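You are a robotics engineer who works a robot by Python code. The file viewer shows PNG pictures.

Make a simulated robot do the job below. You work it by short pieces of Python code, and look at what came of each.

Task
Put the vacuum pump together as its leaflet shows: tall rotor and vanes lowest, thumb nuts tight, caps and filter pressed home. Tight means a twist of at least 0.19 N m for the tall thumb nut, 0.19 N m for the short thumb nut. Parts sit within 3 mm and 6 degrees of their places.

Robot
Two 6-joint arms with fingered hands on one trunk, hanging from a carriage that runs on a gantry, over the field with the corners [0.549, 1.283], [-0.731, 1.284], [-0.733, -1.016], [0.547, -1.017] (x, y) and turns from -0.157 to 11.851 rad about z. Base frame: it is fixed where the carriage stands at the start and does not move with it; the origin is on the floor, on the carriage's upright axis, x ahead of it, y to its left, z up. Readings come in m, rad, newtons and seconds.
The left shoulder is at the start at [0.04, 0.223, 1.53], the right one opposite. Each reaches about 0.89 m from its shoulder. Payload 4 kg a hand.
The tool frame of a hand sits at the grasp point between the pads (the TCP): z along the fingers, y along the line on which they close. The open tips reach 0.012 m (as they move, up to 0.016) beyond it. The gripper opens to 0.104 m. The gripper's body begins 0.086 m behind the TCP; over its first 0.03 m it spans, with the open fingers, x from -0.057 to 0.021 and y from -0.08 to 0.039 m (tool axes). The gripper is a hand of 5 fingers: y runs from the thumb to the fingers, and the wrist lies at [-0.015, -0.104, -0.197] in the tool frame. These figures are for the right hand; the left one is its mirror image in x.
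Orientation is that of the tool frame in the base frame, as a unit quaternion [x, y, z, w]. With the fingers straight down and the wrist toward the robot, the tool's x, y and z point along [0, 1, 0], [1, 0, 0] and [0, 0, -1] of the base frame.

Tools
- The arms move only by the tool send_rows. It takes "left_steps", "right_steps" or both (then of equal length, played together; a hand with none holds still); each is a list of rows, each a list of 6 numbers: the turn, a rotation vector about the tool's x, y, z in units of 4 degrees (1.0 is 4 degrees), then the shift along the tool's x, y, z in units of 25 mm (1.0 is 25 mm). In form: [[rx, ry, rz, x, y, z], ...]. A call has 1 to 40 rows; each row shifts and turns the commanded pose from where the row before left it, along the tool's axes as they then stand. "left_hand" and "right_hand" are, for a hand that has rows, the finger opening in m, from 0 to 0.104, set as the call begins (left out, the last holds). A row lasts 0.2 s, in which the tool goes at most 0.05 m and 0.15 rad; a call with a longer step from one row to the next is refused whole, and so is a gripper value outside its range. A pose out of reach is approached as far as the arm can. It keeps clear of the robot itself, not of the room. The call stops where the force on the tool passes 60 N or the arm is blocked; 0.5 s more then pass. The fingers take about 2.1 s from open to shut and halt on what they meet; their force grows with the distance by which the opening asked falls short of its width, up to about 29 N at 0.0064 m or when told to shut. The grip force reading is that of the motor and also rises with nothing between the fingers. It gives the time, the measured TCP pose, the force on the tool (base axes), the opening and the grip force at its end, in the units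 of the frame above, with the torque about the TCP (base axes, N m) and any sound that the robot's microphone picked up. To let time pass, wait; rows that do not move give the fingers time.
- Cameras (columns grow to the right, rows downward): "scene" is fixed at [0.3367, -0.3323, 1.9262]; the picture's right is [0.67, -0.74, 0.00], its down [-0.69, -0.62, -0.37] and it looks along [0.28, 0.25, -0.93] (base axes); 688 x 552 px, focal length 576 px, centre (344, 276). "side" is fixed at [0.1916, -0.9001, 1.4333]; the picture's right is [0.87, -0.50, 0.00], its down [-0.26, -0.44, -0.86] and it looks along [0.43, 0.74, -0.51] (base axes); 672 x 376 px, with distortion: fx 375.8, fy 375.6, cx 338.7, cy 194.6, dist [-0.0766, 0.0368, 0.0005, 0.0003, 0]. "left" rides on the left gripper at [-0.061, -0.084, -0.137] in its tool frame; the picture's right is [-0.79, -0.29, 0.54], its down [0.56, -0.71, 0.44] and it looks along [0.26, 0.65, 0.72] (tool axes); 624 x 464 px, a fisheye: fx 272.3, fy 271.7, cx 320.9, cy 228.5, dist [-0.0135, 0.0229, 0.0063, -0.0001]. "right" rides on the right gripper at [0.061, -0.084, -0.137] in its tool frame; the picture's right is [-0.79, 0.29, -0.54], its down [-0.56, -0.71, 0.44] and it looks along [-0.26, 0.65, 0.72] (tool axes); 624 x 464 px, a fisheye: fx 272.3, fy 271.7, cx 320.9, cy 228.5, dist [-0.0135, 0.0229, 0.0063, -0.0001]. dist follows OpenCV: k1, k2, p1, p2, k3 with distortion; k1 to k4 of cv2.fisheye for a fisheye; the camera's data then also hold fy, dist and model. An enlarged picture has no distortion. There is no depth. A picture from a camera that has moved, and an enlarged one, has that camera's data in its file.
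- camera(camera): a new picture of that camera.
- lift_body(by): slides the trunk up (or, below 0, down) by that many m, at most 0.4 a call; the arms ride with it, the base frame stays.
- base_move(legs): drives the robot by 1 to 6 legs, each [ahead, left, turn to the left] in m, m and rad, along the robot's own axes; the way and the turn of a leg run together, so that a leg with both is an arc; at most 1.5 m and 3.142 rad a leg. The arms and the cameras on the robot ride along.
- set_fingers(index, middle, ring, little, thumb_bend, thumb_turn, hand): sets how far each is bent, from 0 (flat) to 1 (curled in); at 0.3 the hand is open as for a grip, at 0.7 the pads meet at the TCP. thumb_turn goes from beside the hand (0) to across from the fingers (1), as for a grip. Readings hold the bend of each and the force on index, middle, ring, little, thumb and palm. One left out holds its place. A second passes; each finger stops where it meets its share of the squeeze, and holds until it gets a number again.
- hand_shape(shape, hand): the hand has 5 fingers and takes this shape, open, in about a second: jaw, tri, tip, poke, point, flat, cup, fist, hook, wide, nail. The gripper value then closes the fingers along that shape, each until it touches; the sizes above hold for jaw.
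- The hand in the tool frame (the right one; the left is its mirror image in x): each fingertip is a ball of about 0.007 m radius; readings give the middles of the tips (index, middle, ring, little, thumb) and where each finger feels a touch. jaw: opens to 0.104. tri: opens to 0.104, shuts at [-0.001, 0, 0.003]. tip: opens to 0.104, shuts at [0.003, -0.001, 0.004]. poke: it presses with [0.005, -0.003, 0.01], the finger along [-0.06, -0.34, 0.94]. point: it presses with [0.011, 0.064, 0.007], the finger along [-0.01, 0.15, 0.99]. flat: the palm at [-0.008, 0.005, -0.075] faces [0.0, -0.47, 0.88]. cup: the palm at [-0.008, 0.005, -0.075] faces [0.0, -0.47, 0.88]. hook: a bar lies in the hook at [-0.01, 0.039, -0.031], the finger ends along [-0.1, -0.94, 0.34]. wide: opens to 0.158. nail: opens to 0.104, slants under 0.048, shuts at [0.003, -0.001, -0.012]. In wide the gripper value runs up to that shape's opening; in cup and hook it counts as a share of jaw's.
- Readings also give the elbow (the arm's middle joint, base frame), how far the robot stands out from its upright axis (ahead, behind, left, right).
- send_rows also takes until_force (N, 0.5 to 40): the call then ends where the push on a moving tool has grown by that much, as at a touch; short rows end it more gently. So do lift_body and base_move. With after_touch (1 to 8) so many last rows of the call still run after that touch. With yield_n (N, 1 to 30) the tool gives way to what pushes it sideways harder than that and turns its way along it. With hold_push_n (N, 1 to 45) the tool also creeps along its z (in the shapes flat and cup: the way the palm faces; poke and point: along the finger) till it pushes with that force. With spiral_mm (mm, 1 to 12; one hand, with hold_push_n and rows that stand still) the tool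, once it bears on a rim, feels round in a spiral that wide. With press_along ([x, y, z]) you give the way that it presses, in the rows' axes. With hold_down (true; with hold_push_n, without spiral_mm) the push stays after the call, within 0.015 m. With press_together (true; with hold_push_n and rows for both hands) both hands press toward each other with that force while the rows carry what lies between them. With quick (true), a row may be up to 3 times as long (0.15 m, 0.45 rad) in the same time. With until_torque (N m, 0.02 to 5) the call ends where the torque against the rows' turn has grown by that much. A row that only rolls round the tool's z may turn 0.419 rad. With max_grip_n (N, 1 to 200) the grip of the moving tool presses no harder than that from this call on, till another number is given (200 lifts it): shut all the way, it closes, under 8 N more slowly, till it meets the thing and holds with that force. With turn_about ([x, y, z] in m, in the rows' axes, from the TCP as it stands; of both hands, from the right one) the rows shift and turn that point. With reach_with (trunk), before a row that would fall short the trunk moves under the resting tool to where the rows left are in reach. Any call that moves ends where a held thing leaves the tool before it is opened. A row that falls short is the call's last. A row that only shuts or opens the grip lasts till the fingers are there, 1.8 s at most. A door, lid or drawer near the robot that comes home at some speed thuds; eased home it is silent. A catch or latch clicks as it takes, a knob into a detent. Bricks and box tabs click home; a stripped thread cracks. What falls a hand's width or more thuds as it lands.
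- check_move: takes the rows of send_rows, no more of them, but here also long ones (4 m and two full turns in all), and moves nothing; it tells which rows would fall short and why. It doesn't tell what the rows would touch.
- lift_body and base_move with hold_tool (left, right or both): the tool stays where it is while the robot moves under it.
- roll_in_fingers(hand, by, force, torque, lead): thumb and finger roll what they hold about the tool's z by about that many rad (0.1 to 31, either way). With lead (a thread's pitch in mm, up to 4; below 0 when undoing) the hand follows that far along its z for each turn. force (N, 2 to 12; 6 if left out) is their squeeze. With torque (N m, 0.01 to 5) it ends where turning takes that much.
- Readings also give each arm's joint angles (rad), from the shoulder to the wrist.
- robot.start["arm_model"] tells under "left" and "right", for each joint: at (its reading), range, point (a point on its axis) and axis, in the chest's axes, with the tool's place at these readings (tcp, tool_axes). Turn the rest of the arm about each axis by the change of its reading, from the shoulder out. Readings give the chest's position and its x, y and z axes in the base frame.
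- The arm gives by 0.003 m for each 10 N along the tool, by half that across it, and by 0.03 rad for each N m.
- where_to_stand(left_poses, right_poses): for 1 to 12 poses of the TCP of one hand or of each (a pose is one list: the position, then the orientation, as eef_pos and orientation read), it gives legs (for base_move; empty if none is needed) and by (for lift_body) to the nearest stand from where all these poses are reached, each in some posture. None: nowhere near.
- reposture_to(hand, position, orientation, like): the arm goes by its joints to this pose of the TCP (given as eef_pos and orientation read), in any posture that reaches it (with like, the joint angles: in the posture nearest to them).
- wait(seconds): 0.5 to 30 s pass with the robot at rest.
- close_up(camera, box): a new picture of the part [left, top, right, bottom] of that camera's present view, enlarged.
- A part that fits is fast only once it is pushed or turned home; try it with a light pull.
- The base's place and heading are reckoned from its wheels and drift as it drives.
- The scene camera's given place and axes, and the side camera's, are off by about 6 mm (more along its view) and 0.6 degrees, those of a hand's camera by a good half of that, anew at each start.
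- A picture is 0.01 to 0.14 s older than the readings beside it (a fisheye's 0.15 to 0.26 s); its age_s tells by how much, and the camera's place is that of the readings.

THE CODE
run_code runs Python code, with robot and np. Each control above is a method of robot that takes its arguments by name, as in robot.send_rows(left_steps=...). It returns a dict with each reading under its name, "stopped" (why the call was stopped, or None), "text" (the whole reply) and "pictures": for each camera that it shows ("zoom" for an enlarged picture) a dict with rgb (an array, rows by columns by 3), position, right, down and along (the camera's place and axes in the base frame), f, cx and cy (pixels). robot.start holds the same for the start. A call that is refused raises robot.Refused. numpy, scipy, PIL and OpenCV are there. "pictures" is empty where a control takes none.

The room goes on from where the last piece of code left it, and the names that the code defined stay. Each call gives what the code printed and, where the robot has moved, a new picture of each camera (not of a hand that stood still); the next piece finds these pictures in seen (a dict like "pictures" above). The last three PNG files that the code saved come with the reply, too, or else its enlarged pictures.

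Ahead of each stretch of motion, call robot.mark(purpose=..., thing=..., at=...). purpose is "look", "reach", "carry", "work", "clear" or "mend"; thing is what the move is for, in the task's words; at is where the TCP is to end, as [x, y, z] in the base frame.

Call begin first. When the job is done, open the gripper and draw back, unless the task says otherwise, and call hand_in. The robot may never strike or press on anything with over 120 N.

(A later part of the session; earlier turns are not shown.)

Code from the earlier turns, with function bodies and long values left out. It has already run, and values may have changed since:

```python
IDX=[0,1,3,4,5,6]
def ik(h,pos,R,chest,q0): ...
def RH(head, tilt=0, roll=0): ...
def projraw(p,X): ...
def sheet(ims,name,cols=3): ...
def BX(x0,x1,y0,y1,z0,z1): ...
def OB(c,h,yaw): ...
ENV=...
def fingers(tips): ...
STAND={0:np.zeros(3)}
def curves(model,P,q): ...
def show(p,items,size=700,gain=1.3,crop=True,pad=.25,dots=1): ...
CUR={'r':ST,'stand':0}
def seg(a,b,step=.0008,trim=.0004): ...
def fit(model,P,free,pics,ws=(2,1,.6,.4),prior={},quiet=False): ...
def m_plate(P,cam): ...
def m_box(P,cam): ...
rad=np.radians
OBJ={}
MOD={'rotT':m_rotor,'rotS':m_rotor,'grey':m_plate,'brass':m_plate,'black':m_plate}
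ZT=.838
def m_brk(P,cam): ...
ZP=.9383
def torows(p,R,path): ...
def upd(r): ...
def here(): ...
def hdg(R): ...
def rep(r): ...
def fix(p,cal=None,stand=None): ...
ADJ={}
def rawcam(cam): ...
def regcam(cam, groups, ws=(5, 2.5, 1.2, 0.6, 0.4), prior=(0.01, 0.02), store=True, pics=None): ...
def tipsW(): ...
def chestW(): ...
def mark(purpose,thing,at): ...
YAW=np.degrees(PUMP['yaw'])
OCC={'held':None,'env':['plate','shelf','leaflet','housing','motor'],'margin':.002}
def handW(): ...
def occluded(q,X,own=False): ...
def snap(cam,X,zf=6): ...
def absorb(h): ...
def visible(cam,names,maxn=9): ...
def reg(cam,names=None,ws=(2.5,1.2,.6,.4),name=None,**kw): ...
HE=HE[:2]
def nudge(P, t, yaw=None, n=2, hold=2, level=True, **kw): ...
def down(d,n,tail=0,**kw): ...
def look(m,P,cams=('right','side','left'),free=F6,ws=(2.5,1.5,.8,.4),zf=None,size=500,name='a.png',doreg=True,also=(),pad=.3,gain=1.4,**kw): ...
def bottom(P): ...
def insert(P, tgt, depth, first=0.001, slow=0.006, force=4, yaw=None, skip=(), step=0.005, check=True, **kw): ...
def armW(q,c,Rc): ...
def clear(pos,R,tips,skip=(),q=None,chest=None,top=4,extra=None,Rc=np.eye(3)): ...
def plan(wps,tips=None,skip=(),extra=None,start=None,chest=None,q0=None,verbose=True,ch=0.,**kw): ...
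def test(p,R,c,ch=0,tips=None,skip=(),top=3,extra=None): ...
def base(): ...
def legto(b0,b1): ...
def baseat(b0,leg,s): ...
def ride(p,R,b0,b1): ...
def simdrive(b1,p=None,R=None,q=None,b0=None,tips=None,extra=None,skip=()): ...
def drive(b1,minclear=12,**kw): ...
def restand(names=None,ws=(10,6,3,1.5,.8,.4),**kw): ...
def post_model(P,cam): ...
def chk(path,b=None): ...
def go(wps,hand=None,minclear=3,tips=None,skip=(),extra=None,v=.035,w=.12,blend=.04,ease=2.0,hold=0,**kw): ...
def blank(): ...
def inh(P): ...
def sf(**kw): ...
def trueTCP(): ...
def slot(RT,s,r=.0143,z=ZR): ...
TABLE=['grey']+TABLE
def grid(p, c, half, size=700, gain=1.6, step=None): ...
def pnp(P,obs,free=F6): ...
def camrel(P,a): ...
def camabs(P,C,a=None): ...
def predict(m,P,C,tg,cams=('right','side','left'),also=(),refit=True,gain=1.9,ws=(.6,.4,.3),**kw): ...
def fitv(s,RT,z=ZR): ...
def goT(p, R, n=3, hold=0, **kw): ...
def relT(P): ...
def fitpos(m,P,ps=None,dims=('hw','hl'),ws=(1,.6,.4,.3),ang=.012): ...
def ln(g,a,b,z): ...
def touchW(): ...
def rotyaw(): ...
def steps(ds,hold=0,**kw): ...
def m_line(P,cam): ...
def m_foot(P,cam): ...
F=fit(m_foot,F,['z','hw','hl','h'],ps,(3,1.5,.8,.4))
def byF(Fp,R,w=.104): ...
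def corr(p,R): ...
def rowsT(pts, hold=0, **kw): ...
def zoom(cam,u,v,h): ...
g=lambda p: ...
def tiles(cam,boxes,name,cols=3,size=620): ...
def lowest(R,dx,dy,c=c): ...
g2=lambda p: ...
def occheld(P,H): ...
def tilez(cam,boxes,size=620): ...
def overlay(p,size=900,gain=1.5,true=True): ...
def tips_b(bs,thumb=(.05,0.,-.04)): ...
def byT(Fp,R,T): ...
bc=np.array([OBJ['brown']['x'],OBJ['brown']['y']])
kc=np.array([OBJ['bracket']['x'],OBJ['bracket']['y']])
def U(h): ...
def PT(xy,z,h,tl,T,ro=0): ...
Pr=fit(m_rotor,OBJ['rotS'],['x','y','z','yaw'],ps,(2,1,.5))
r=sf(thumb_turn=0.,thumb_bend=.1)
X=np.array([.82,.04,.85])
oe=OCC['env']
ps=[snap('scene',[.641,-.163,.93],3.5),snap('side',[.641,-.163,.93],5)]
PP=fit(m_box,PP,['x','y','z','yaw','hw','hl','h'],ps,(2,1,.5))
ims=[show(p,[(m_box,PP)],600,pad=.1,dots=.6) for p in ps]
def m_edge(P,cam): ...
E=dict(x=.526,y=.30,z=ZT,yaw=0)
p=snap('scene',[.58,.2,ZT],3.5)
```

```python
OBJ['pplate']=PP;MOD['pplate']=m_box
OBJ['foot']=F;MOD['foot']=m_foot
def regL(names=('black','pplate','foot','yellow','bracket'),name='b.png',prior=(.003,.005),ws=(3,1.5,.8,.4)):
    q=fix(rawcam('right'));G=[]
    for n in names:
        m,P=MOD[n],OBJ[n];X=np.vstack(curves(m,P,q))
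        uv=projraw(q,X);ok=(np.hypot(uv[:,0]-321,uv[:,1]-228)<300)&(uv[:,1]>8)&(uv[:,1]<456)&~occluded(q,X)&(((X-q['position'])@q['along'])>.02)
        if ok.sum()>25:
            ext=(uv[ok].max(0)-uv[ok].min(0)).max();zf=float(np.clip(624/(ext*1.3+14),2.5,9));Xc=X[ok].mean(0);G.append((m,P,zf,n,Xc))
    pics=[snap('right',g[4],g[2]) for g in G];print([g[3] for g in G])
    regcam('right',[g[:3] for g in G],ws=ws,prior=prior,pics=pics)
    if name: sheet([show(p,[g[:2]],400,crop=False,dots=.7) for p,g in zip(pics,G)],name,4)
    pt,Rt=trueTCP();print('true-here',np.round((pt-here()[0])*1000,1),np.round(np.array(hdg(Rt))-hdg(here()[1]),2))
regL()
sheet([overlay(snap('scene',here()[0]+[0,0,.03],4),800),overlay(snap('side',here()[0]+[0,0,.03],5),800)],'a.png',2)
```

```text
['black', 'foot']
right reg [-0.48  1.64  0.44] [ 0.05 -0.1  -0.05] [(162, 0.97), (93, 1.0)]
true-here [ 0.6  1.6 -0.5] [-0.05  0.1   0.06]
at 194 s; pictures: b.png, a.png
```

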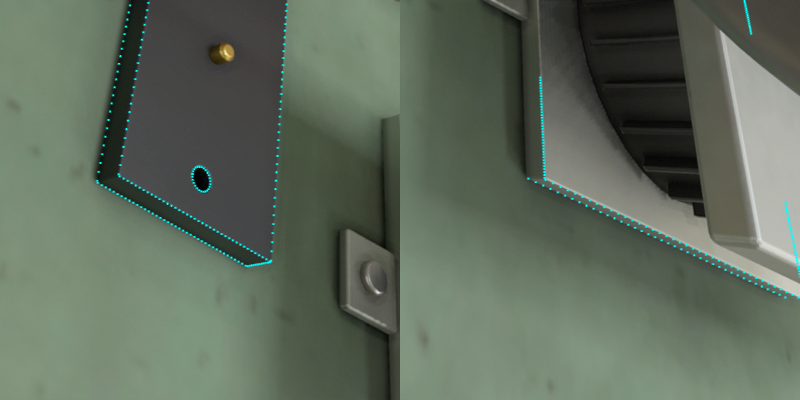

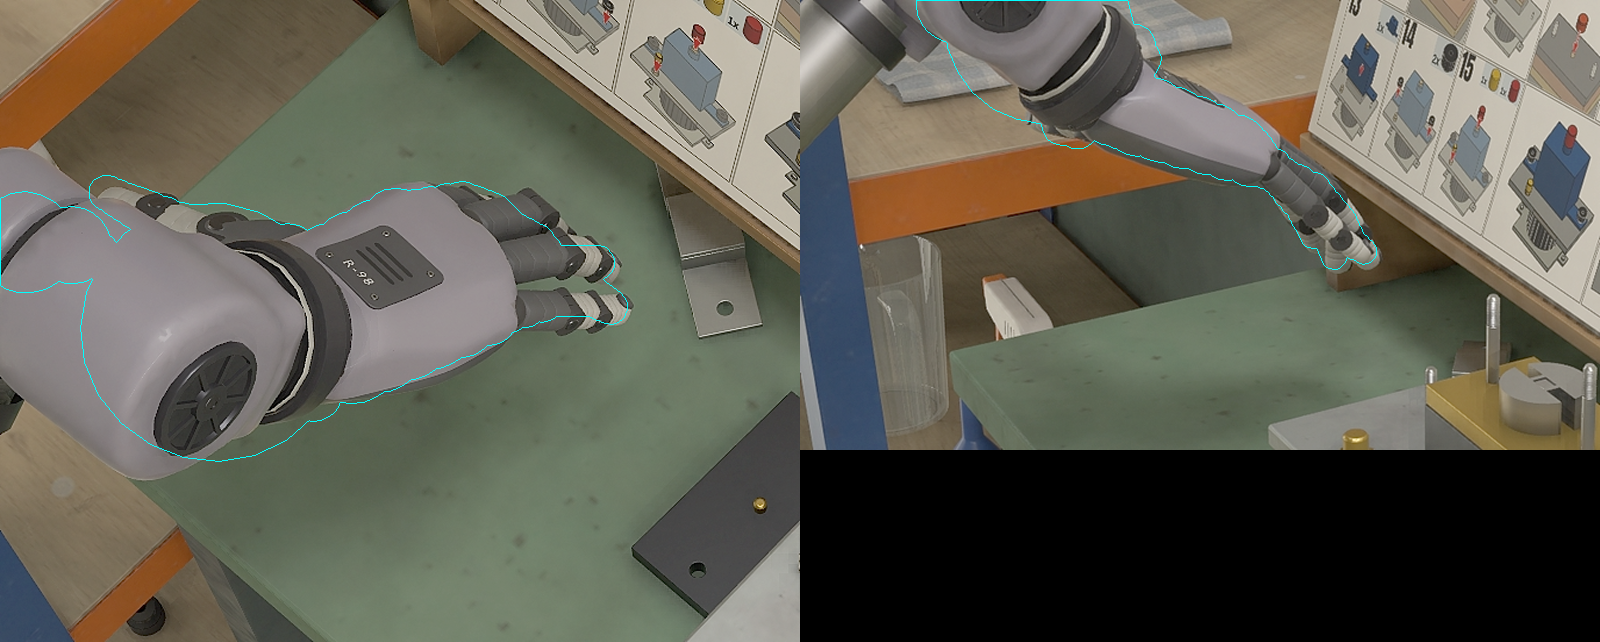

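```python
T1=np.array(CUR['r']['right_fingertips']);off=trueTCP()[0]-here()[0]
ENV['table']=BX(.526,.91,-1.6,.314,.80,ZT)
def Wp(xy,z,h,tl,ro=0,T=None): p,R=PT(xy,z,h,tl,T1 if T is None else T,ro);return p-off,R
hk=-31
wK=[Wp([.725,.135],.888,-20,20,-2),Wp(kc+U(hk)*(-.005),.869,hk,28,-2),Wp(kc+U(hk)*.029,.865,hk,30,-2)]
wK2=[Wp(kc+U(hk)*.029,.850,hk,22,-5)]
wK3=[Wp([.74,.128],.8495,-22,21,-5),Wp([.622,.142],.8495,-6,18,-5)]
path=plan(wK+wK2+wK3,tips=T1,skip=('bracket',),v=.02,w=.08,blend=.008);print(chk(path))
for p,R in wK+wK2+wK3: print(np.round((T1@R.T+p+off),3)[[0,1,2,4]].tolist(),clear(p+off,R,T1,top=3))
```

```text
26 rows ikerr 0.0000 margins [0.8  0.17 0.4  1.67 0.5  1.79] |j6|>0.64 qend [-0.36 -0.16  2.03 -0.29 -0.72  0.07] 
   [(4.0, 'legL', 't', 0.48), (4.2, 'table', 'm', 0.88), (10.0, 'shelf', 'palm', 0.47), (18.2, 'post', 'arm', 0.25), (18.4, 'rack1', 'arm', 0.28), (27.0, 'leaflet', 'palm', 0.45)]
right hand would fall short: row 6, 7, 8, 9, 10 (row 6: the arm would meet the robot's body; short by 0.005 m and 0.017 rad; another posture of the arm reaches the last pose; with reach_with the robot looks for a place from which the rows are in reach)
[[0.727, 0.146, 0.889], [0.723, 0.124, 0.887], [0.719, 0.102, 0.9], [0.634, 0.281, 0.912]] [(39.6, 'shelf', 'i'), (41.5, 'rack1', 't'), (41.7, 'table', 'm')]
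[[0.789, 0.122, 0.87], [0.78, 0.101, 0.868], [0.771, 0.081, 0.882], [0.721, 0.273, 0.874]] [(8.1, 'bracket', 'm'), (17.6, 'shelf', 'i'), (23.0, 'table', 'm')]
[[0.818, 0.104, 0.866], [0.809, 0.083, 0.864], [0.799, 0.064, 0.878], [0.75, 0.256, 0.865]] [(6.5, 'legL', 't'), (10.1, 'shelf', 'palm'), (10.2, 'bracket', 'i')]
[[0.818, 0.104, 0.851], [0.809, 0.083, 0.849], [0.801, 0.064, 0.864], [0.755, 0.257, 0.864]] [(-0.2, 'bracket', 'i'), (1.6, 'legL', 't'), (4.3, 'table', 'm')]
[[0.743, 0.139, 0.85], [0.737, 0.117, 0.849], [0.732, 0.096, 0.863], [0.657, 0.28, 0.865]] [(3.8, 'table', 'm'), (18.9, 'bracket', 'r'), (33.4, 'rack1', 'cam')]
[[0.622, 0.153, 0.85], [0.622, 0.131, 0.849], [0.624, 0.109, 0.863], [0.501, 0.265, 0.872]] [(3.7, 'table', 'm'), (56.8, 'post', 't'), (61.6, 'rack1', 't')]
at 194 s; pictures: scene, side
```

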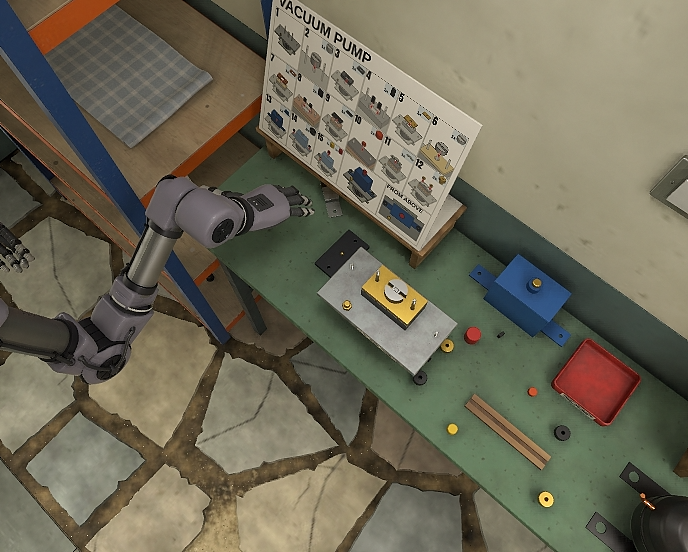

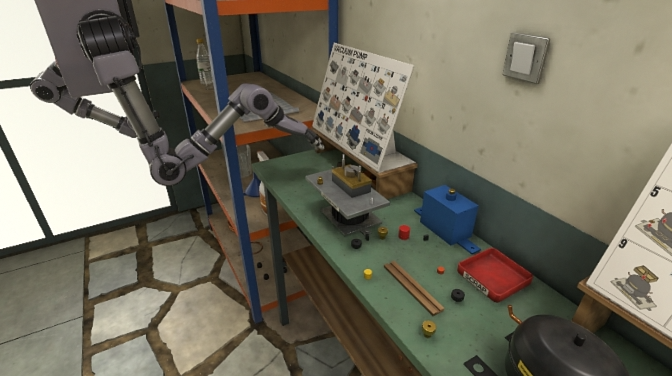

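```python
hk=-20;hp=kc+U(-35.7)*.032+U(54.3)*.001
wK=[Wp([.73,.122],.888,-14,19,-2),Wp(hp-U(hk)*.034,.870,hk,27,-2),Wp(hp,.865,hk,30,-2)]
wK2=[Wp(hp,.850,hk,22,-5)]
wK3=[Wp([.75,.112],.8495,-16,21,-5),Wp([.622,.142],.8495,-6,18,-5)]
path=plan(wK+wK2+wK3,tips=T1,skip=('bracket',),v=.02,w=.08,blend=.008);print(chk(path))
for p,R in wK+wK2+wK3: print(np.round((T1@R.T+p+off),3)[[0,1,2,4]].tolist(),clear(p+off,R,T1,top=3))
```

```text
24 rows ikerr 0.0000 margins [0.8  0.24 0.4  1.96 0.51 2.08] |j6|>0.47 qend [-0.36 -0.16  2.03 -0.29 -0.72  0.07] 
   [(4.2, 'table', 'm', 0.86), (13.3, 'shelf', 'palm', 0.48), (29.4, 'leaflet', 'palm', 0.48), (30.3, 'brown', 'r', 0.48), (32.7, 'black', 'l', 0.56), (38.0, 'legL', 't', 0.48)]
every row is in reach
[[0.731, 0.133, 0.889], [0.729, 0.111, 0.887], [0.728, 0.089, 0.9], [0.624, 0.258, 0.914]] [(33.6, 'shelf', 'r'), (41.6, 'bracket', 'm'), (41.7, 'table', 'm')]
[[0.785, 0.113, 0.871], [0.781, 0.091, 0.869], [0.776, 0.07, 0.883], [0.69, 0.249, 0.877]] [(9.1, 'bracket', 'm'), (18.1, 'shelf', 'm'), (23.9, 'table', 'm')]
[[0.817, 0.102, 0.866], [0.813, 0.08, 0.864], [0.807, 0.059, 0.878], [0.722, 0.238, 0.865]] [(10.9, 'bracket', 'i'), (13.0, 'shelf', 'm'), (19.0, 'table', 'm')]
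[[0.818, 0.102, 0.851], [0.813, 0.08, 0.849], [0.808, 0.059, 0.864], [0.726, 0.24, 0.864]] [(0.7, 'bracket', 'i'), (4.3, 'table', 'm'), (12.9, 'shelf', 'palm')]
[[0.752, 0.123, 0.85], [0.748, 0.101, 0.849], [0.746, 0.08, 0.863], [0.651, 0.255, 0.865]] [(3.8, 'table', 'm'), (4.0, 'bracket', 'r'), (41.6, 'black', 'l')]
[[0.622, 0.153, 0.85], [0.622, 0.131, 0.849], [0.624, 0.109, 0.863], [0.501, 0.265, 0.872]] [(3.7, 'table', 'm'), (56.8, 'post', 't'), (61.6, 'rack1', 't')]
at 194 s; pictures: scene, side
```

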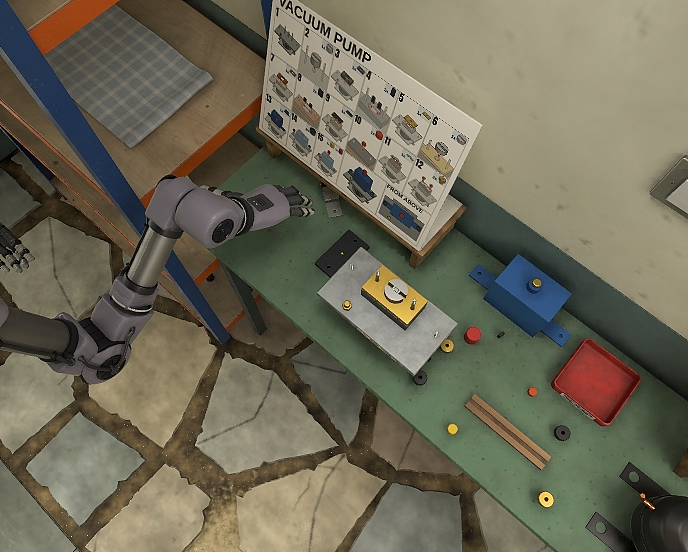

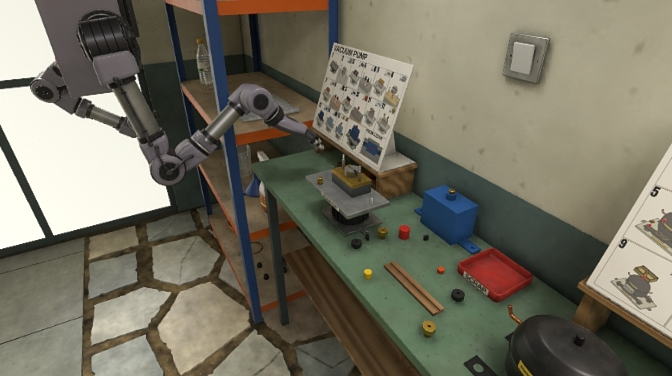

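```python
mark('reach','steel bracket (it blocks the way to the brown stator)',wK2[0][0])
r=go(wK[:2],v=.025,w=.09,blend=.015,hold=2)
print(r['right_fingertips']);T1=np.array(r['right_fingertips'])
regL();off=trueTCP()[0]-here()[0];pt,Rt=trueTCP();print(T1@Rt.T+pt)
sheet([overlay(snap('scene',here()[0]+[0,0,.03],4),800),overlay(snap('side',here()[0]+[0,0,.03],5),800)],'a.png',2)
```

```text
9 rows ikerr 0.0000 margins [1.13 0.28 0.4  2.1  0.51 2.28] |j6|>0.57 qend [ 0.08 -0.09  1.47 -0.76 -0.57  0.73] 
   [(9.6, 'bracket', 'm', 0.96), (17.7, 'shelf', 'i', 0.91), (24.4, 'table', 'm', 0.96), (34.7, 'leaflet', 'i', 0.87), (46.7, 'black', 'l', 0.96), (55.3, 'post', 'arm', 0.61)]
t 197.3 stop:None W [0.7218 0.1223 0.8374] [-19.9   27.05  -1.76] F [-0.8, 0.3, 0.5] M [0.01, 0.01, -0.01] w 0.1551 ff [0.0, 0.1, 0.1, 0.1, 0.1, 0.1]
  > right joints allow a turn about the tool's z of: [0.698, -3.316]
  miss mm [-1.63  0.67 -0.43] deg [ 0.19 -0.12  0.21]
[[0.0116, 0.0697, -0.0027], [-0.0104, 0.072, 0.0016], [-0.0326, 0.0803, -0.009], [-0.0571, 0.0644, -0.0257], [0.1084, -0.0424, -0.0871]]
['black']
right reg [-0.97 -1.55 -2.68] [-0.41 -0.21  0.54] [(164, 0.62)]
true-here [ 2.  -1.  -4.1] [ 0.7   0.33 -0.35]
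[[0.7851 0.1123 0.8674]
 [0.7813 0.0902 0.8653]
 [0.7761 0.0689 0.8793]
 [0.7473 0.0537 0.8876]
 [0.6888 0.2516 0.8876]]
at 197 s; pictures: scene, right, side, b.png, a.png
```

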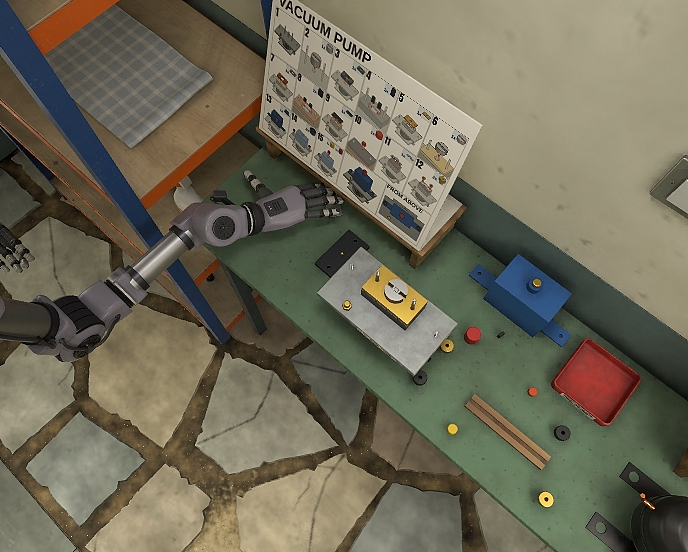

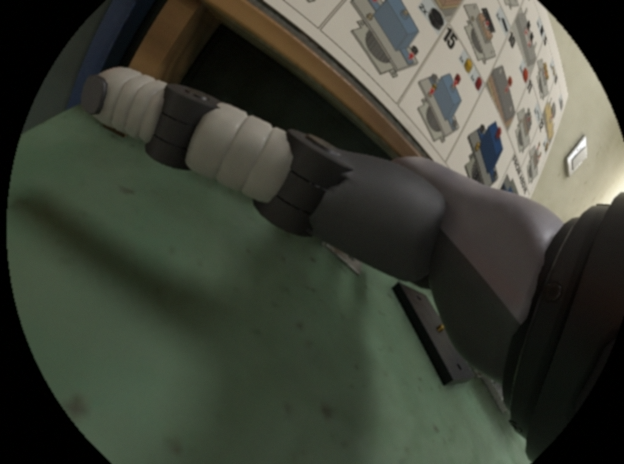

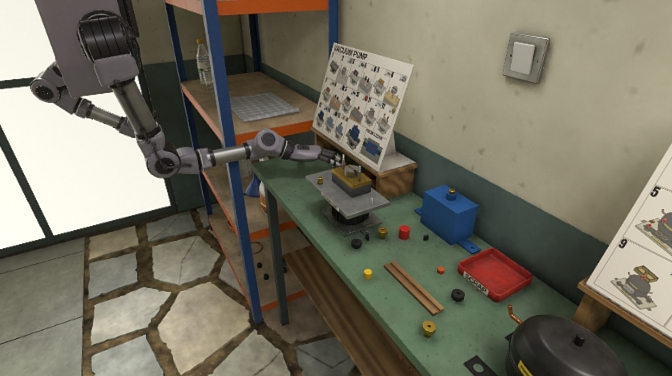

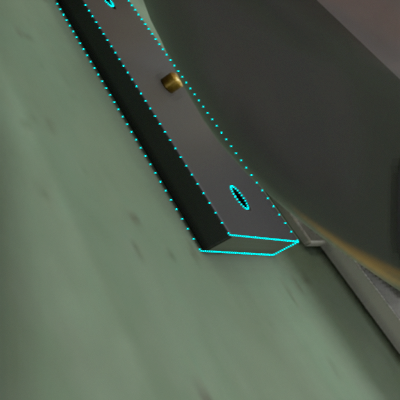

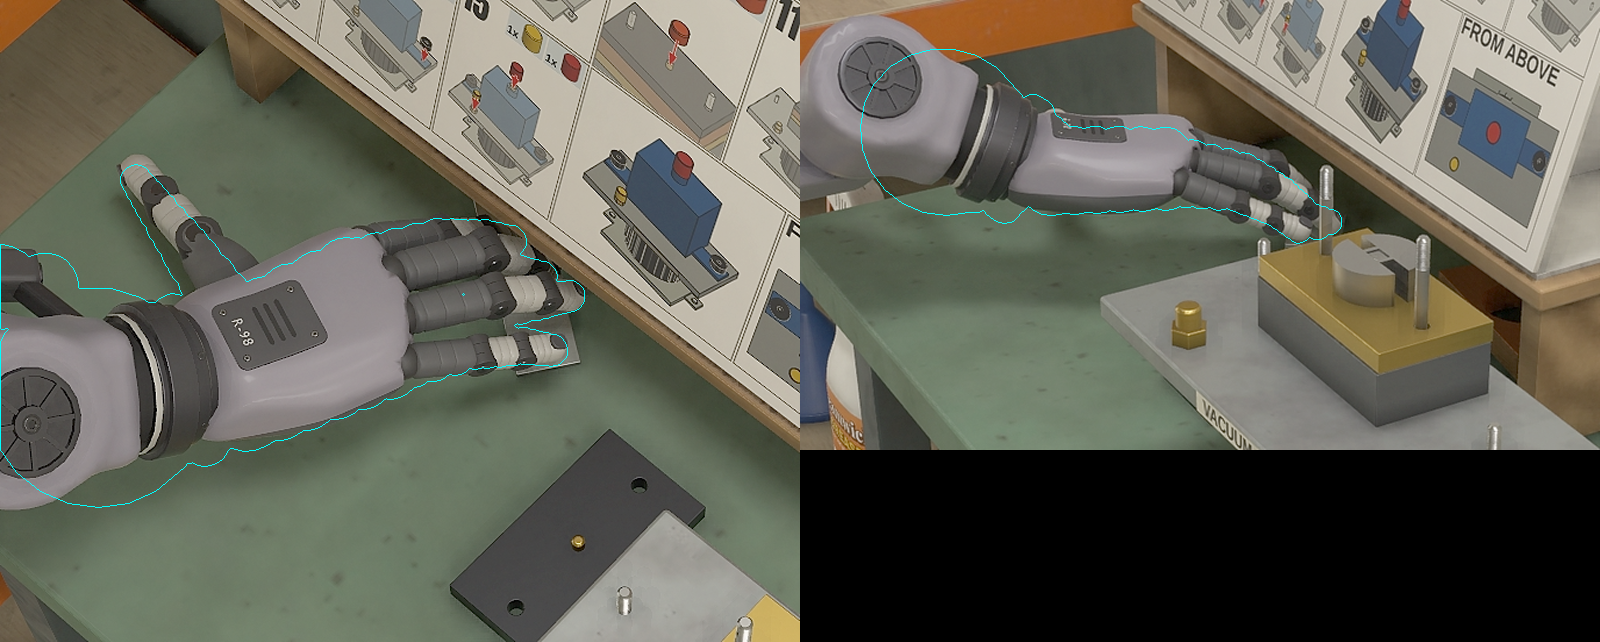

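```python
off=np.array([.0008,.0008,-.001])
def rowsW(pts,hold=0,**kw):
    r=upd(robot.send_rows(right_steps=torows(*here(),pts)+[[0.]*6]*hold,**kw));rep(r);print('  tips',np.round(tipsW()[[0,1]]+off,4).tolist(),touchW() if r.get('right_touch') else None);return r
pts=[Wp(hp-U(hk)*.018,.868,hk,28.5,-2),Wp(hp-U(hk)*.004,.866,hk,30,-2),Wp(hp,.861,hk,27.5,-3),Wp(hp,.855,hk,24.5,-4),Wp(hp,.850,hk,22,-5)]
for p,R in pts: print(clear(p+off,R,T1,top=3))
r=rowsW(pts,until_force=3)
```

```text
[(7.8, 'bracket', 'm'), (15.4, 'shelf', 'm'), (22.0, 'table', 'm')]
[(9.4, 'bracket', 'i'), (13.8, 'shelf', 'm'), (20.0, 'table', 'm')]
[(7.9, 'bracket', 'i'), (13.2, 'shelf', 'm'), (15.1, 'table', 'm')]
[(3.9, 'bracket', 'i'), (9.2, 'table', 'm'), (13.2, 'shelf', 'palm')]
[(0.7, 'bracket', 'i'), (4.3, 'table', 'm'), (12.9, 'shelf', 'palm')]
t 199.6 stop:None W [0.7545 0.1115 0.8233] [-20.33  22.12  -5.04] F [0.0, -0.3, -0.9] M [0.0, -0.04, 0.03] w 0.1553 ff [0.0, 0.0, 0.0, 0.0, 0.0, 0.0]
  > right joints allow a turn about the tool's z of: [2.269, -2.967]
  tips [[0.8193, 0.1012, 0.8501], [0.8144, 0.0792, 0.8488]] None
at 200 s; pictures: scene, right, side
```

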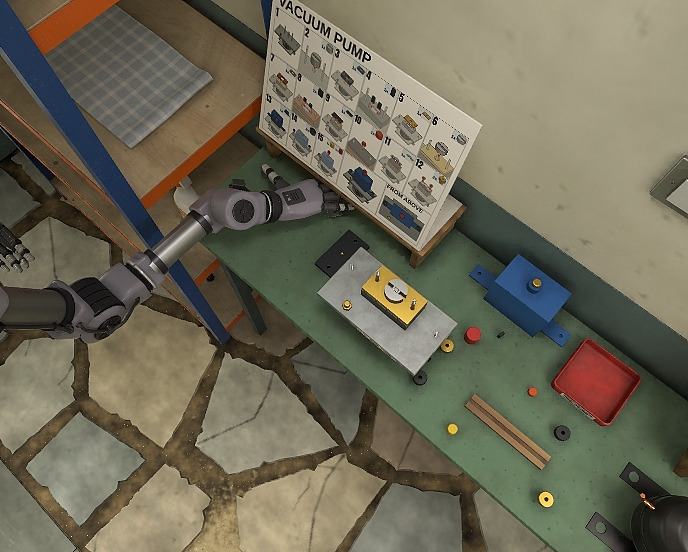

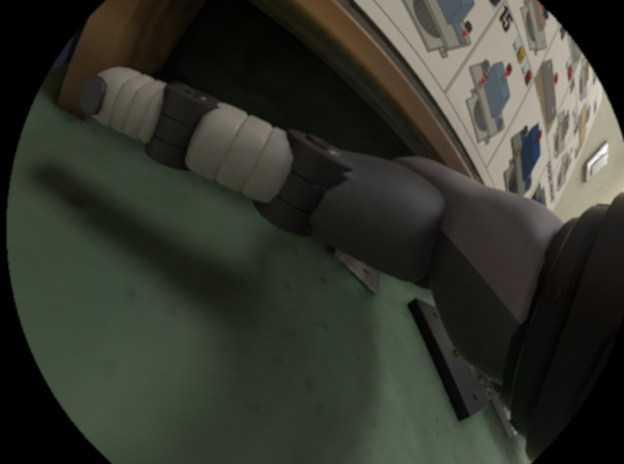

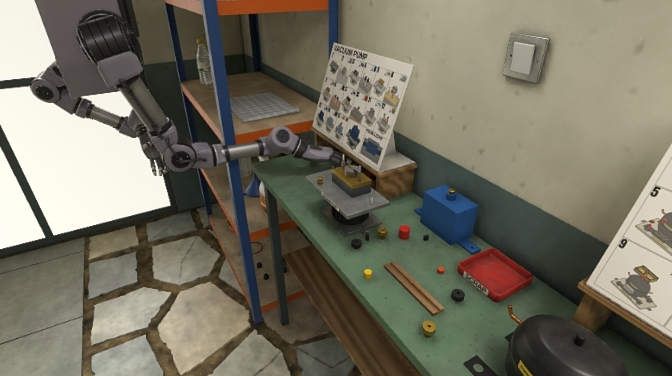

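```python
wK3=[Wp([.765,.109],.8492,-19,21.5,-5),Wp([.715,.123],.8492,-14,20.5,-5)]
mark('work','steel bracket (draw it out of the way)',Wp([.622,.142],.8495,-6,18,-5)[0])
r=go(wK3,tips=T1,skip=('bracket','table'),v=.015,w=.08,blend=.02,hold=1)
print(touchW())
X=[.70,.125,.845];ps=[snap('right',X,3),snap('side',X,6),snap('scene',X,6)]
sheet([g(p) for p in ps],'a.png',2)
```

```text
10 rows ikerr 0.0000 margins [1.06 0.25 0.79 2.13 1.32 2.3 ] |j6|>0.65 qend [-0.09 -0.15  1.72 -0.55 -0.69  0.38] 
   [(14.1, 'shelf', 'palm', 0.0), (30.2, 'brown', 'r', 0.0), (30.2, 'leaflet', 'palm', 0.0), (31.9, 'legL', 't', 0.0), (34.0, 'black', 'l', 0.17), (46.0, 'post', 'arm', 0.78)]
t 202.3 stop:None W [0.6514 0.138  0.8255] [-13.79  20.28  -5.4 ] F [-1.3, 0.1, -0.3] M [-0.01, -0.02, 0.0] w 0.1563 ff [0.0, 0.0, 0.1, 0.0, 0.0, 0.0]
  > right joints allow a turn about the tool's z of: [0.175, -2.618]
  miss mm [1.55 0.37 0.58] deg [-0.31  0.3   0.08]
[array([0.6695, 0.1401, 0.8272]), array([0.6638, 0.1266, 0.8279]), None, None, array([0.632 , 0.1424, 0.8147])]
at 202 s; pictures: scene, right, side, a.png
```

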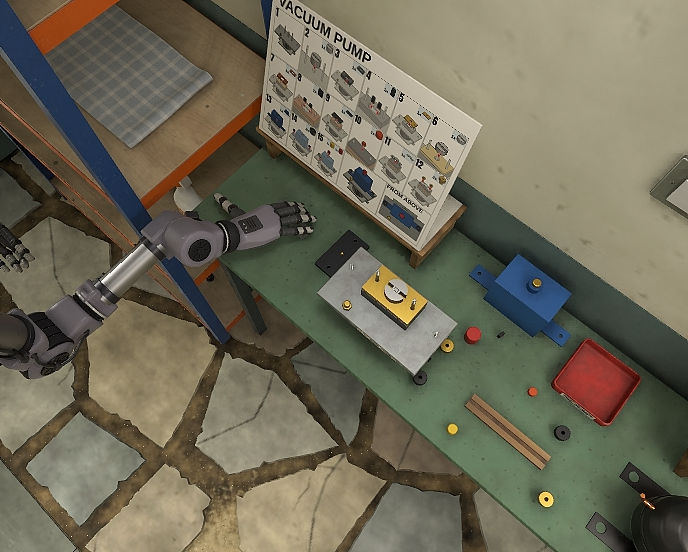

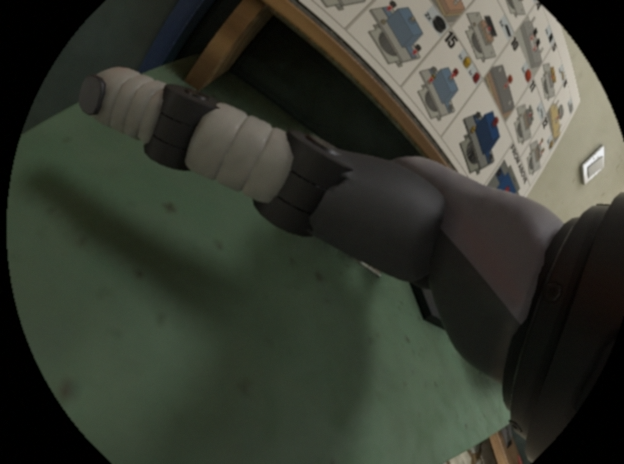

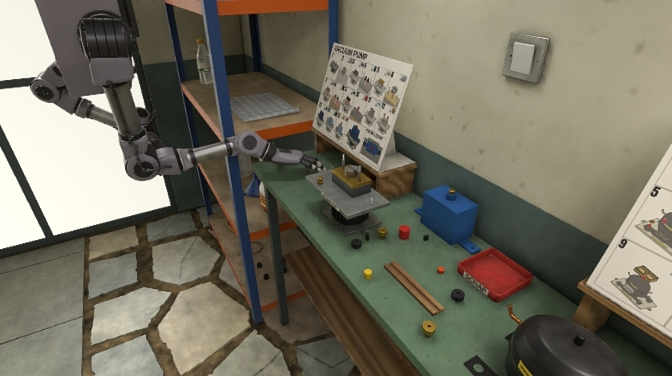

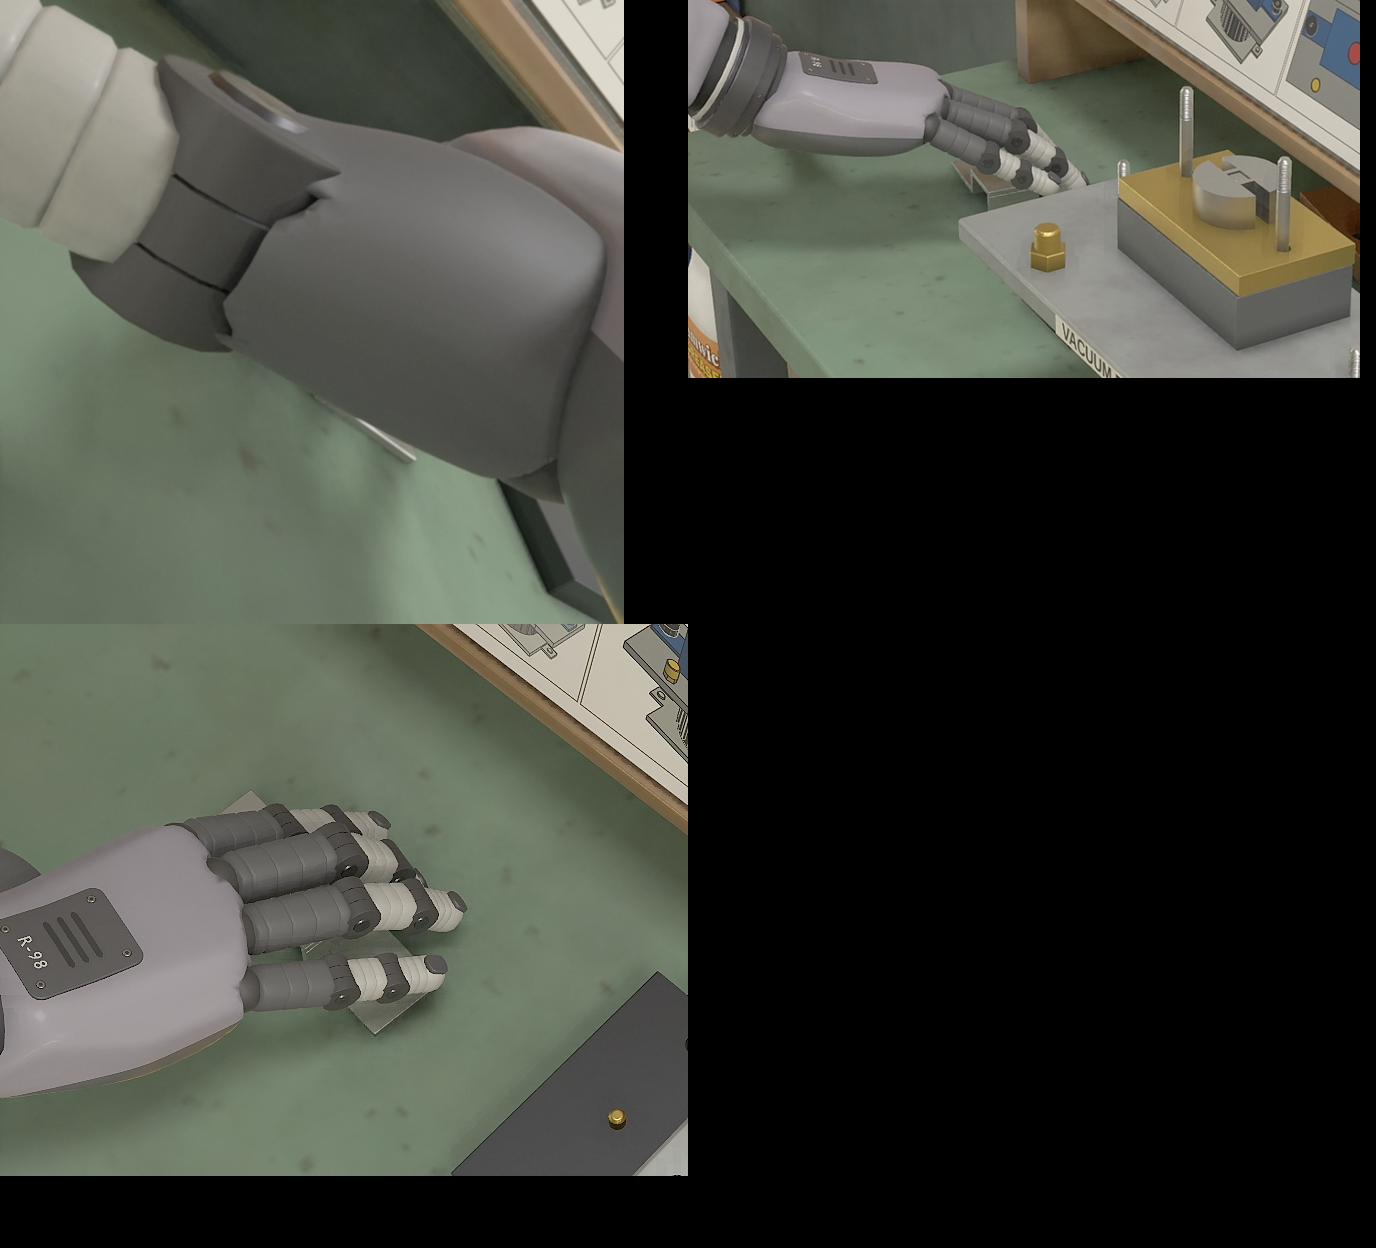

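```python
def upd(r):
    if 'right_eef_pos' in r: CUR['r']={**CUR['r'],'right_touch':None,**{k:v for k,v in r.items() if k!='pictures'}}
    return r
CUR['r']['right_touch']=None
T1=np.array(CUR['r']['right_fingertips']);T2=T1.copy();T2[:2]=tips_b([.40,.40,.15,.15])[:2]
ENV['bracket']=OB([.60,.14,(ZT+.853)/2],[.016,.053,.0075],-5)
hb=-22;Rb=RH(hb,35,-1)
pH=byT(np.r_[bc-U(hb)*.007,.8485],Rb,T2)-off   # hand pose at which the curled tips are in the bore
print('open tips',(T1@Rb.T+pH+off).round(4),'curled',(T2@Rb.T+pH+off)[:2].round(4))
wK4=[Wp([.625,.140],.8492,-7,18,-5)]
wB=[Wp([.632,.135],.875,-8,19,-4),Wp([.72,.05],.882,-17,29,-2),Wp([.79,-.002],.872,hb,35,-1)]
path=plan(wK4,tips=T1,skip=('bracket','table'),v=.02,w=.08);print(chk(path));q1=plan.q
path2=plan(wB+[(pH,Rb)],tips=T1,start=wK4[0],q0=q1,skip=('table','bracket'),v=.025,w=.08,blend=.015);print(chk(path+path2))
for p,R in wB+[(pH,Rb)]: print(clear(p+off,R,T1,top=4))
print(clear(pH+off,Rb,T2,top=4,skip=('brown',)))
```

```text
open tips [[ 0.8622 -0.0191  0.8709]
 [ 0.8555 -0.041   0.8654]
 [ 0.8478 -0.0616  0.8792]
 [ 0.8175 -0.0755  0.8841]
 [ 0.7673  0.1238  0.8701]] curled [[ 0.8438 -0.0146  0.8485]
 [ 0.8372 -0.0332  0.8485]]
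7 rows ikerr 0.0000 margins [0.8  0.23 0.49 2.32 1.3  2.64] |j6|>0.69 qend [-0.35 -0.17  2.02 -0.32 -0.71  0.09] 
   [(45.7, 'post', 'arm', 0.0), (46.8, 'rack1', 'arm', 0.0), (50.5, 'black', 'l', 0.0), (72.6, 'shelf', 'r', 0.0), (88.5, 'leaflet', 'r', 0.0), (97.1, 'rack0', 't', 0.0)]
every row is in reach
15 rows ikerr 0.0000 margins [0.81 0.23 0.45 1.52 1.24 1.37] |j6|>0.22 qend [ 0.33  0.24  0.9  -1.34 -0.22  1.64] 
   [(5.4, 'brown', 'm', 0.98), (8.1, 'shelf', 'palm', 0.92), (17.6, 'black', 'flange', 0.98), (20.2, 'leaflet', 'palm', 0.98), (22.3, 'plate', 'l', 0.73), (33.6, 'wall', 'i', 0.98)]
every row is in reach
[(18.2, 'bracket', 'm'), (27.7, 'table', 'm'), (57.8, 'rack1', 't'), (58.7, 'post', 't')]
[(28.3, 'black', 'm'), (34.4, 'table', 'm'), (37.4, 'bracket', 't'), (48.0, 'shelf', 'i')]
[(22.1, 'shelf', 'm'), (22.7, 'bracket', 'wrist'), (23.8, 'plate', 'l'), (24.3, 'table', 'm')]
[(4.4, 'brown', 'm'), (10.0, 'shelf', 'palm'), (16.6, 'black', 'flange'), (20.4, 'table', 'm')]
[(3.5, 'table', 'i'), (10.0, 'shelf', 'palm'), (16.6, 'black', 'flange'), (20.9, 'leaflet', 'palm')]
at 202 s; pictures: scene, side
```

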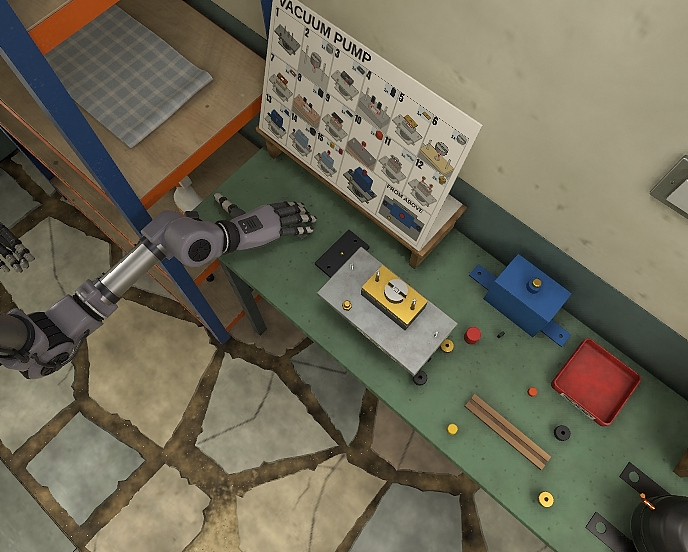

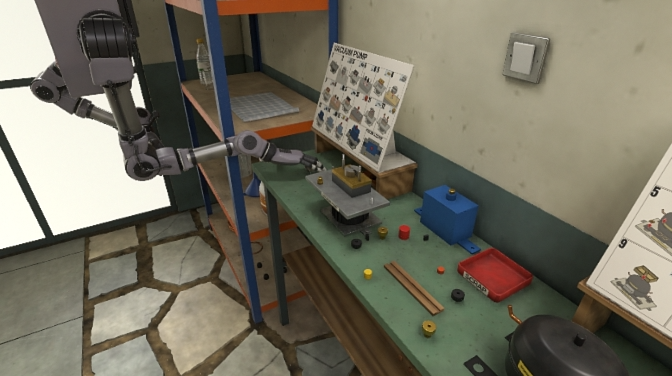

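```python
hb=-26;Rb=RH(hb,37,-1);pH=byT(np.r_[bc-U(hb)*.007,.8490],Rb,T2)-off
pPre=pH-np.r_[U(hb)*.065,-.004]
wB=[Wp([.632,.135],.875,-8,19,-4),Wp([.72,.055],.882,-19,30,-2),(pPre,Rb)]
r=go(wK4,tips=T1,skip=('bracket','table'),v=.02,w=.08)
mark('reach','brown stator',pH)
r=go(wB,tips=T1,skip=('bracket',),v=.025,w=.08,blend=.015,hold=2,minclear=2)
print(np.round(tipsW()+off,4))
X=[.80,0,.87];ADJ.pop('right',None)
sheet([overlay(snap('scene',here()[0]+[0,0,.03],4),800,true=False) if False else g(snap('scene',[.68,.06,.85],3)),g(snap('side',X,6)),g2(snap('right',[.80,0,.85],2.6))],'a.png',2)
```

```text
7 rows ikerr 0.0000 margins [0.8  0.23 0.49 2.32 1.3  2.64] |j6|>0.69 qend [-0.35 -0.17  2.02 -0.32 -0.71  0.09] 
   [(45.7, 'post', 'arm', 0.0), (46.8, 'rack1', 'arm', 0.0), (50.5, 'black', 'l', 0.0), (72.6, 'shelf', 'r', 0.0), (88.5, 'leaflet', 'r', 0.0), (97.1, 'rack0', 't', 0.0)]
t 204.2 stop:None W [0.5544 0.1438 0.8277] [-6.89 18.25 -4.97] F [0.4, -0.8, 0.2] M [0.02, 0.0, 0.0] w 0.1566 ff [0.0, 0.0, 0.0, 0.1, 0.0, 0.0]
  > right joints allow a turn about the tool's z of: [0.0, -2.269]
  miss mm [-1.44 -2.74  1.23] deg [-0.   -0.25  0.12]
12 rows ikerr 0.0000 margins [0.8  0.24 0.44 1.59 1.24 1.47] |j6|>0.38 qend [ 0.13  0.17  1.19 -1.27 -0.38  1.53] 
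   [(-18.9, 'table', 'arm', 0.97), (19.1, 'shelf', 'm', 0.97), (21.9, 'black', 'm', 0.74), (23.4, 'brown', 'm', 0.97), (28.9, 'plate', 'l', 0.92), (35.5, 'leaflet', 'i', 0.97)]
Traceback (most recent call last):
  File "code154", line 7, in <module>
    r=go(wB,tips=T1,skip=('bracket',),v=.025,w=.08,blend=.015,hold=2,minclear=2)
  File "code45", line 3, in go
    assert plan.worst>=minclear and plan.err<.002,'not clear'
           ^^^^^^^^^^^^^^^^^^^^^^^^^^^^^^^^^^^^^^
AssertionError: not clear
at 204 s; pictures: scene, right, side
```

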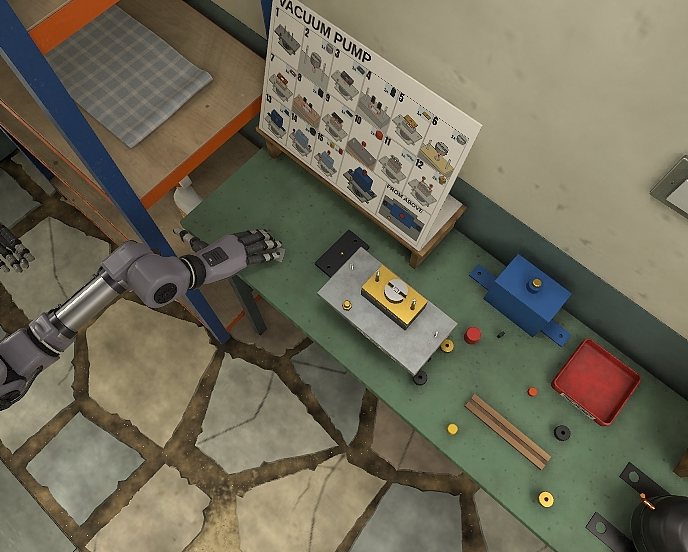

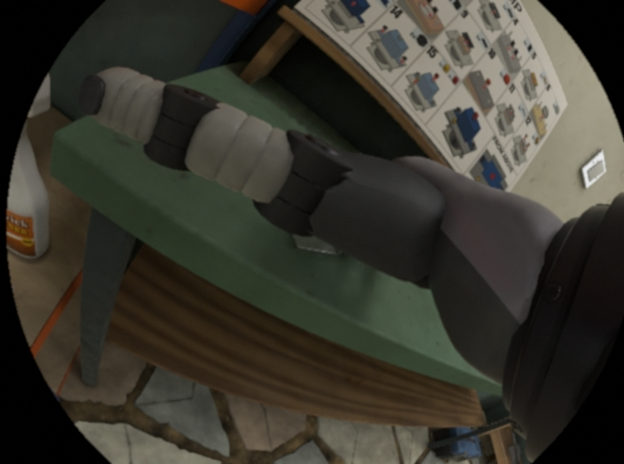

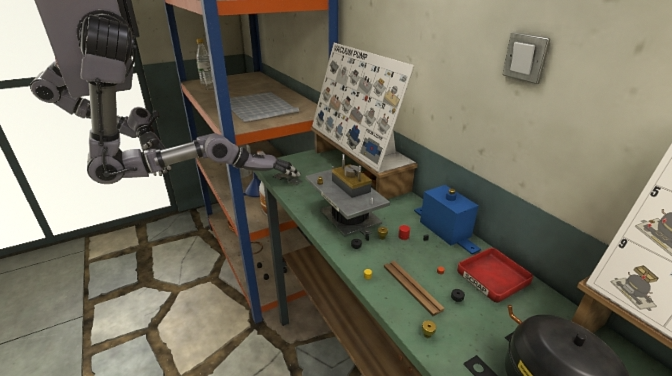

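```python
cW,Rc=chestW();chd=np.degrees(np.arctan2(Rc[1,0],Rc[0,0]));qn=np.array(CUR['r']['right_joint angles'])
def tst(p,R,c,tips,skip=(),q0=None,top=4):
    q,e=ik('right',Rc.T@(p-c)+c,Rc.T@R,c,np.array([.2,.1,0,1.2,-.3,-.4,.3]) if q0 is None else q0)
    return round(e,4),np.round(q[IDX],2),clear(p,R,tips,skip,q,c,top,None,Rc)
for dz in(0,-.05,-.10):
    for hb in(-6,-10,-14,-18):
        for tl in(34,37):
            Rb=RH(hb,tl,-1);pH=byT(np.r_[bc-U(hb)*.007,.8490],Rb,T2)
            print(dz,hb,tl,*tst(pH,Rb,cW+[0,0,dz],T1,skip=('brown',)))
```

```text
0 -6 34 0.0 [ 0.31  0.28  1.13  0.3  -0.22 -0.05] [(-23.7, 'plate', 'arm'), (2.6, 'sL', 'wrist'), (8.2, 'shelf', 'palm'), (18.0, 'leaflet', 'l')]
0 -6 37 0.0 [ 0.31  0.28  1.11  0.34 -0.14 -0.1 ] [(-21.8, 'plate', 'arm'), (7.4, 'sL', 'wrist'), (11.4, 'black', 'flange'), (11.9, 'shelf', 'palm')]
0 -10 34 0.0 [ 0.32  0.24  1.06 -0.14 -0.16  0.37] [(-6.0, 'plate', 'arm'), (8.2, 'shelf', 'palm'), (15.6, 'sL', 'wrist'), (16.0, 'bracket', 'arm')]
0 -10 37 0.0036 [ 0.32  0.25  0.98 -0.34 -0.04  0.58] [(-7.8, 'plate', 'arm'), (3.0, 'bracket', 'arm'), (6.0, 'table', 'arm'), (11.4, 'black', 'flange')]
0 -14 34 0.0 [ 0.32  0.27  0.92 -1.01 -0.08  1.29] [(-8.2, 'table', 'arm'), (4.7, 'bracket', 'arm'), (8.3, 'shelf', 'palm'), (14.8, 'plate', 'wrist')]
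0 -14 37 0.0 [ 0.32  0.41  0.93 -2.44  0.01  2.83] [(-16.0, 'plate', 'arm'), (11.4, 'black', 'flange'), (11.9, 'shelf', 'palm'), (18.7, 'table', 'arm')]
0 -18 34 0.0 [ 0.32  0.25  0.92 -1.16 -0.16  1.45] [(-10.1, 'table', 'arm'), (-3.6, 'bracket', 'arm'), (8.4, 'shelf', 'palm'), (18.5, 'black', 'arm')]
0 -18 37 0.0 [ 0.32  0.32  0.87 -1.82 -0.12  2.16] [(-13.2, 'table', 'arm'), (11.4, 'black', 'flange'), (11.9, 'shelf', 'palm'), (22.8, 'leaflet', 'm')]
-0.05 -6 34 0.0 [ 0.28  0.31  1.3   0.21 -0.36  0.07] [(-23.7, 'plate', 'arm'), (2.6, 'sL', 'wrist'), (8.2, 'shelf', 'palm'), (18.0, 'leaflet', 'l')]
-0.05 -6 37 0.0 [ 0.28  0.3   1.28  0.2  -0.28  0.08] [(-22.4, 'plate', 'arm'), (7.4, 'sL', 'wrist'), (11.4, 'black', 'flange'), (11.9, 'shelf', 'palm')]
-0.05 -10 34 0.0 [ 0.29  0.27  1.28 -0.03 -0.35  0.29] [(-6.3, 'plate', 'arm'), (8.2, 'shelf', 'palm'), (15.6, 'sL', 'wrist'), (18.9, 'leaflet', 'l')]
-0.05 -10 37 0.0 [ 0.28  0.27  1.23 -0.12 -0.25  0.38] [(-5.2, 'plate', 'arm'), (3.9, 'bracket', 'arm'), (11.4, 'black', 'flange'), (11.9, 'shelf', 'palm')]
-0.05 -14 34 0.0 [ 0.29  0.24  1.24 -0.28 -0.35  0.52] [(4.5, 'bracket', 'arm'), (8.3, 'shelf', 'palm'), (11.5, 'plate', 'arm'), (18.5, 'table', 'arm')]
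-0.05 -14 37 0.0 [ 0.28  0.24  1.18 -0.47 -0.23  0.72] [(-14.5, 'bracket', 'arm'), (-4.1, 'table', 'arm'), (11.4, 'black', 'flange'), (11.9, 'shelf', 'palm')]
-0.05 -18 34 0.0 [ 0.3   0.21  1.2  -0.5  -0.36  0.74] [(-6.7, 'bracket', 'arm'), (8.3, 'table', 'arm'), (8.4, 'shelf', 'palm'), (19.4, 'leaflet', 'palm')]
-0.05 -18 37 0.0 [ 0.29  0.23  1.14 -0.75 -0.26  1.01] [(-26.2, 'bracket', 'arm'), (-15.0, 'table', 'arm'), (11.4, 'black', 'flange'), (11.9, 'shelf', 'palm')]
-0.1 -6 34 0.0 [ 0.28  0.35  1.45  0.2  -0.51  0.13] [(-23.7, 'plate', 'arm'), (2.6, 'sL', 'wrist'), (8.2, 'shelf', 'palm'), (18.0, 'leaflet', 'l')]
-0.1 -6 37 0.0 [ 0.27  0.34  1.43  0.18 -0.42  0.14] [(-22.6, 'plate', 'arm'), (7.4, 'sL', 'wrist'), (11.4, 'black', 'flange'), (11.9, 'shelf', 'palm')]
-0.1 -10 34 0.0 [ 0.28  0.3   1.44  0.02 -0.51  0.28] [(-6.4, 'plate', 'arm'), (8.2, 'shelf', 'palm'), (15.6, 'sL', 'wrist'), (17.4, 'bracket', 'arm')]
-0.1 -10 37 0.0 [ 0.27  0.3   1.41 -0.04 -0.42  0.32] [(-5.3, 'plate', 'arm'), (4.7, 'bracket', 'arm'), (11.4, 'black', 'flange'), (11.9, 'shelf', 'palm')]
-0.1 -14 34 0.0 [ 0.29  0.26  1.42 -0.16 -0.52  0.42] [(6.4, 'bracket', 'arm'), (8.3, 'shelf', 'palm'), (11.0, 'plate', 'arm'), (19.6, 'leaflet', 'palm')]
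-0.1 -14 37 0.0 [ 0.28  0.26  1.38 -0.24 -0.42  0.5 ] [(-8.6, 'bracket', 'arm'), (5.1, 'table', 'arm'), (11.4, 'black', 'flange'), (11.9, 'shelf', 'palm')]
-0.1 -18 34 0.0 [ 0.3   0.23  1.39 -0.32 -0.53  0.56] [(-0.9, 'bracket', 'arm'), (8.4, 'shelf', 'palm'), (14.1, 'table', 'arm'), (19.4, 'leaflet', 'palm')]
-0.1 -18 37 0.0 [ 0.29  0.23  1.35 -0.43 -0.44  0.66] [(-17.5, 'bracket', 'arm'), (-2.5, 'table', 'arm'), (11.4, 'black', 'flange'), (11.9, 'shelf', 'palm')]
at 204 s; pictures: none, as the robot has not moved
```

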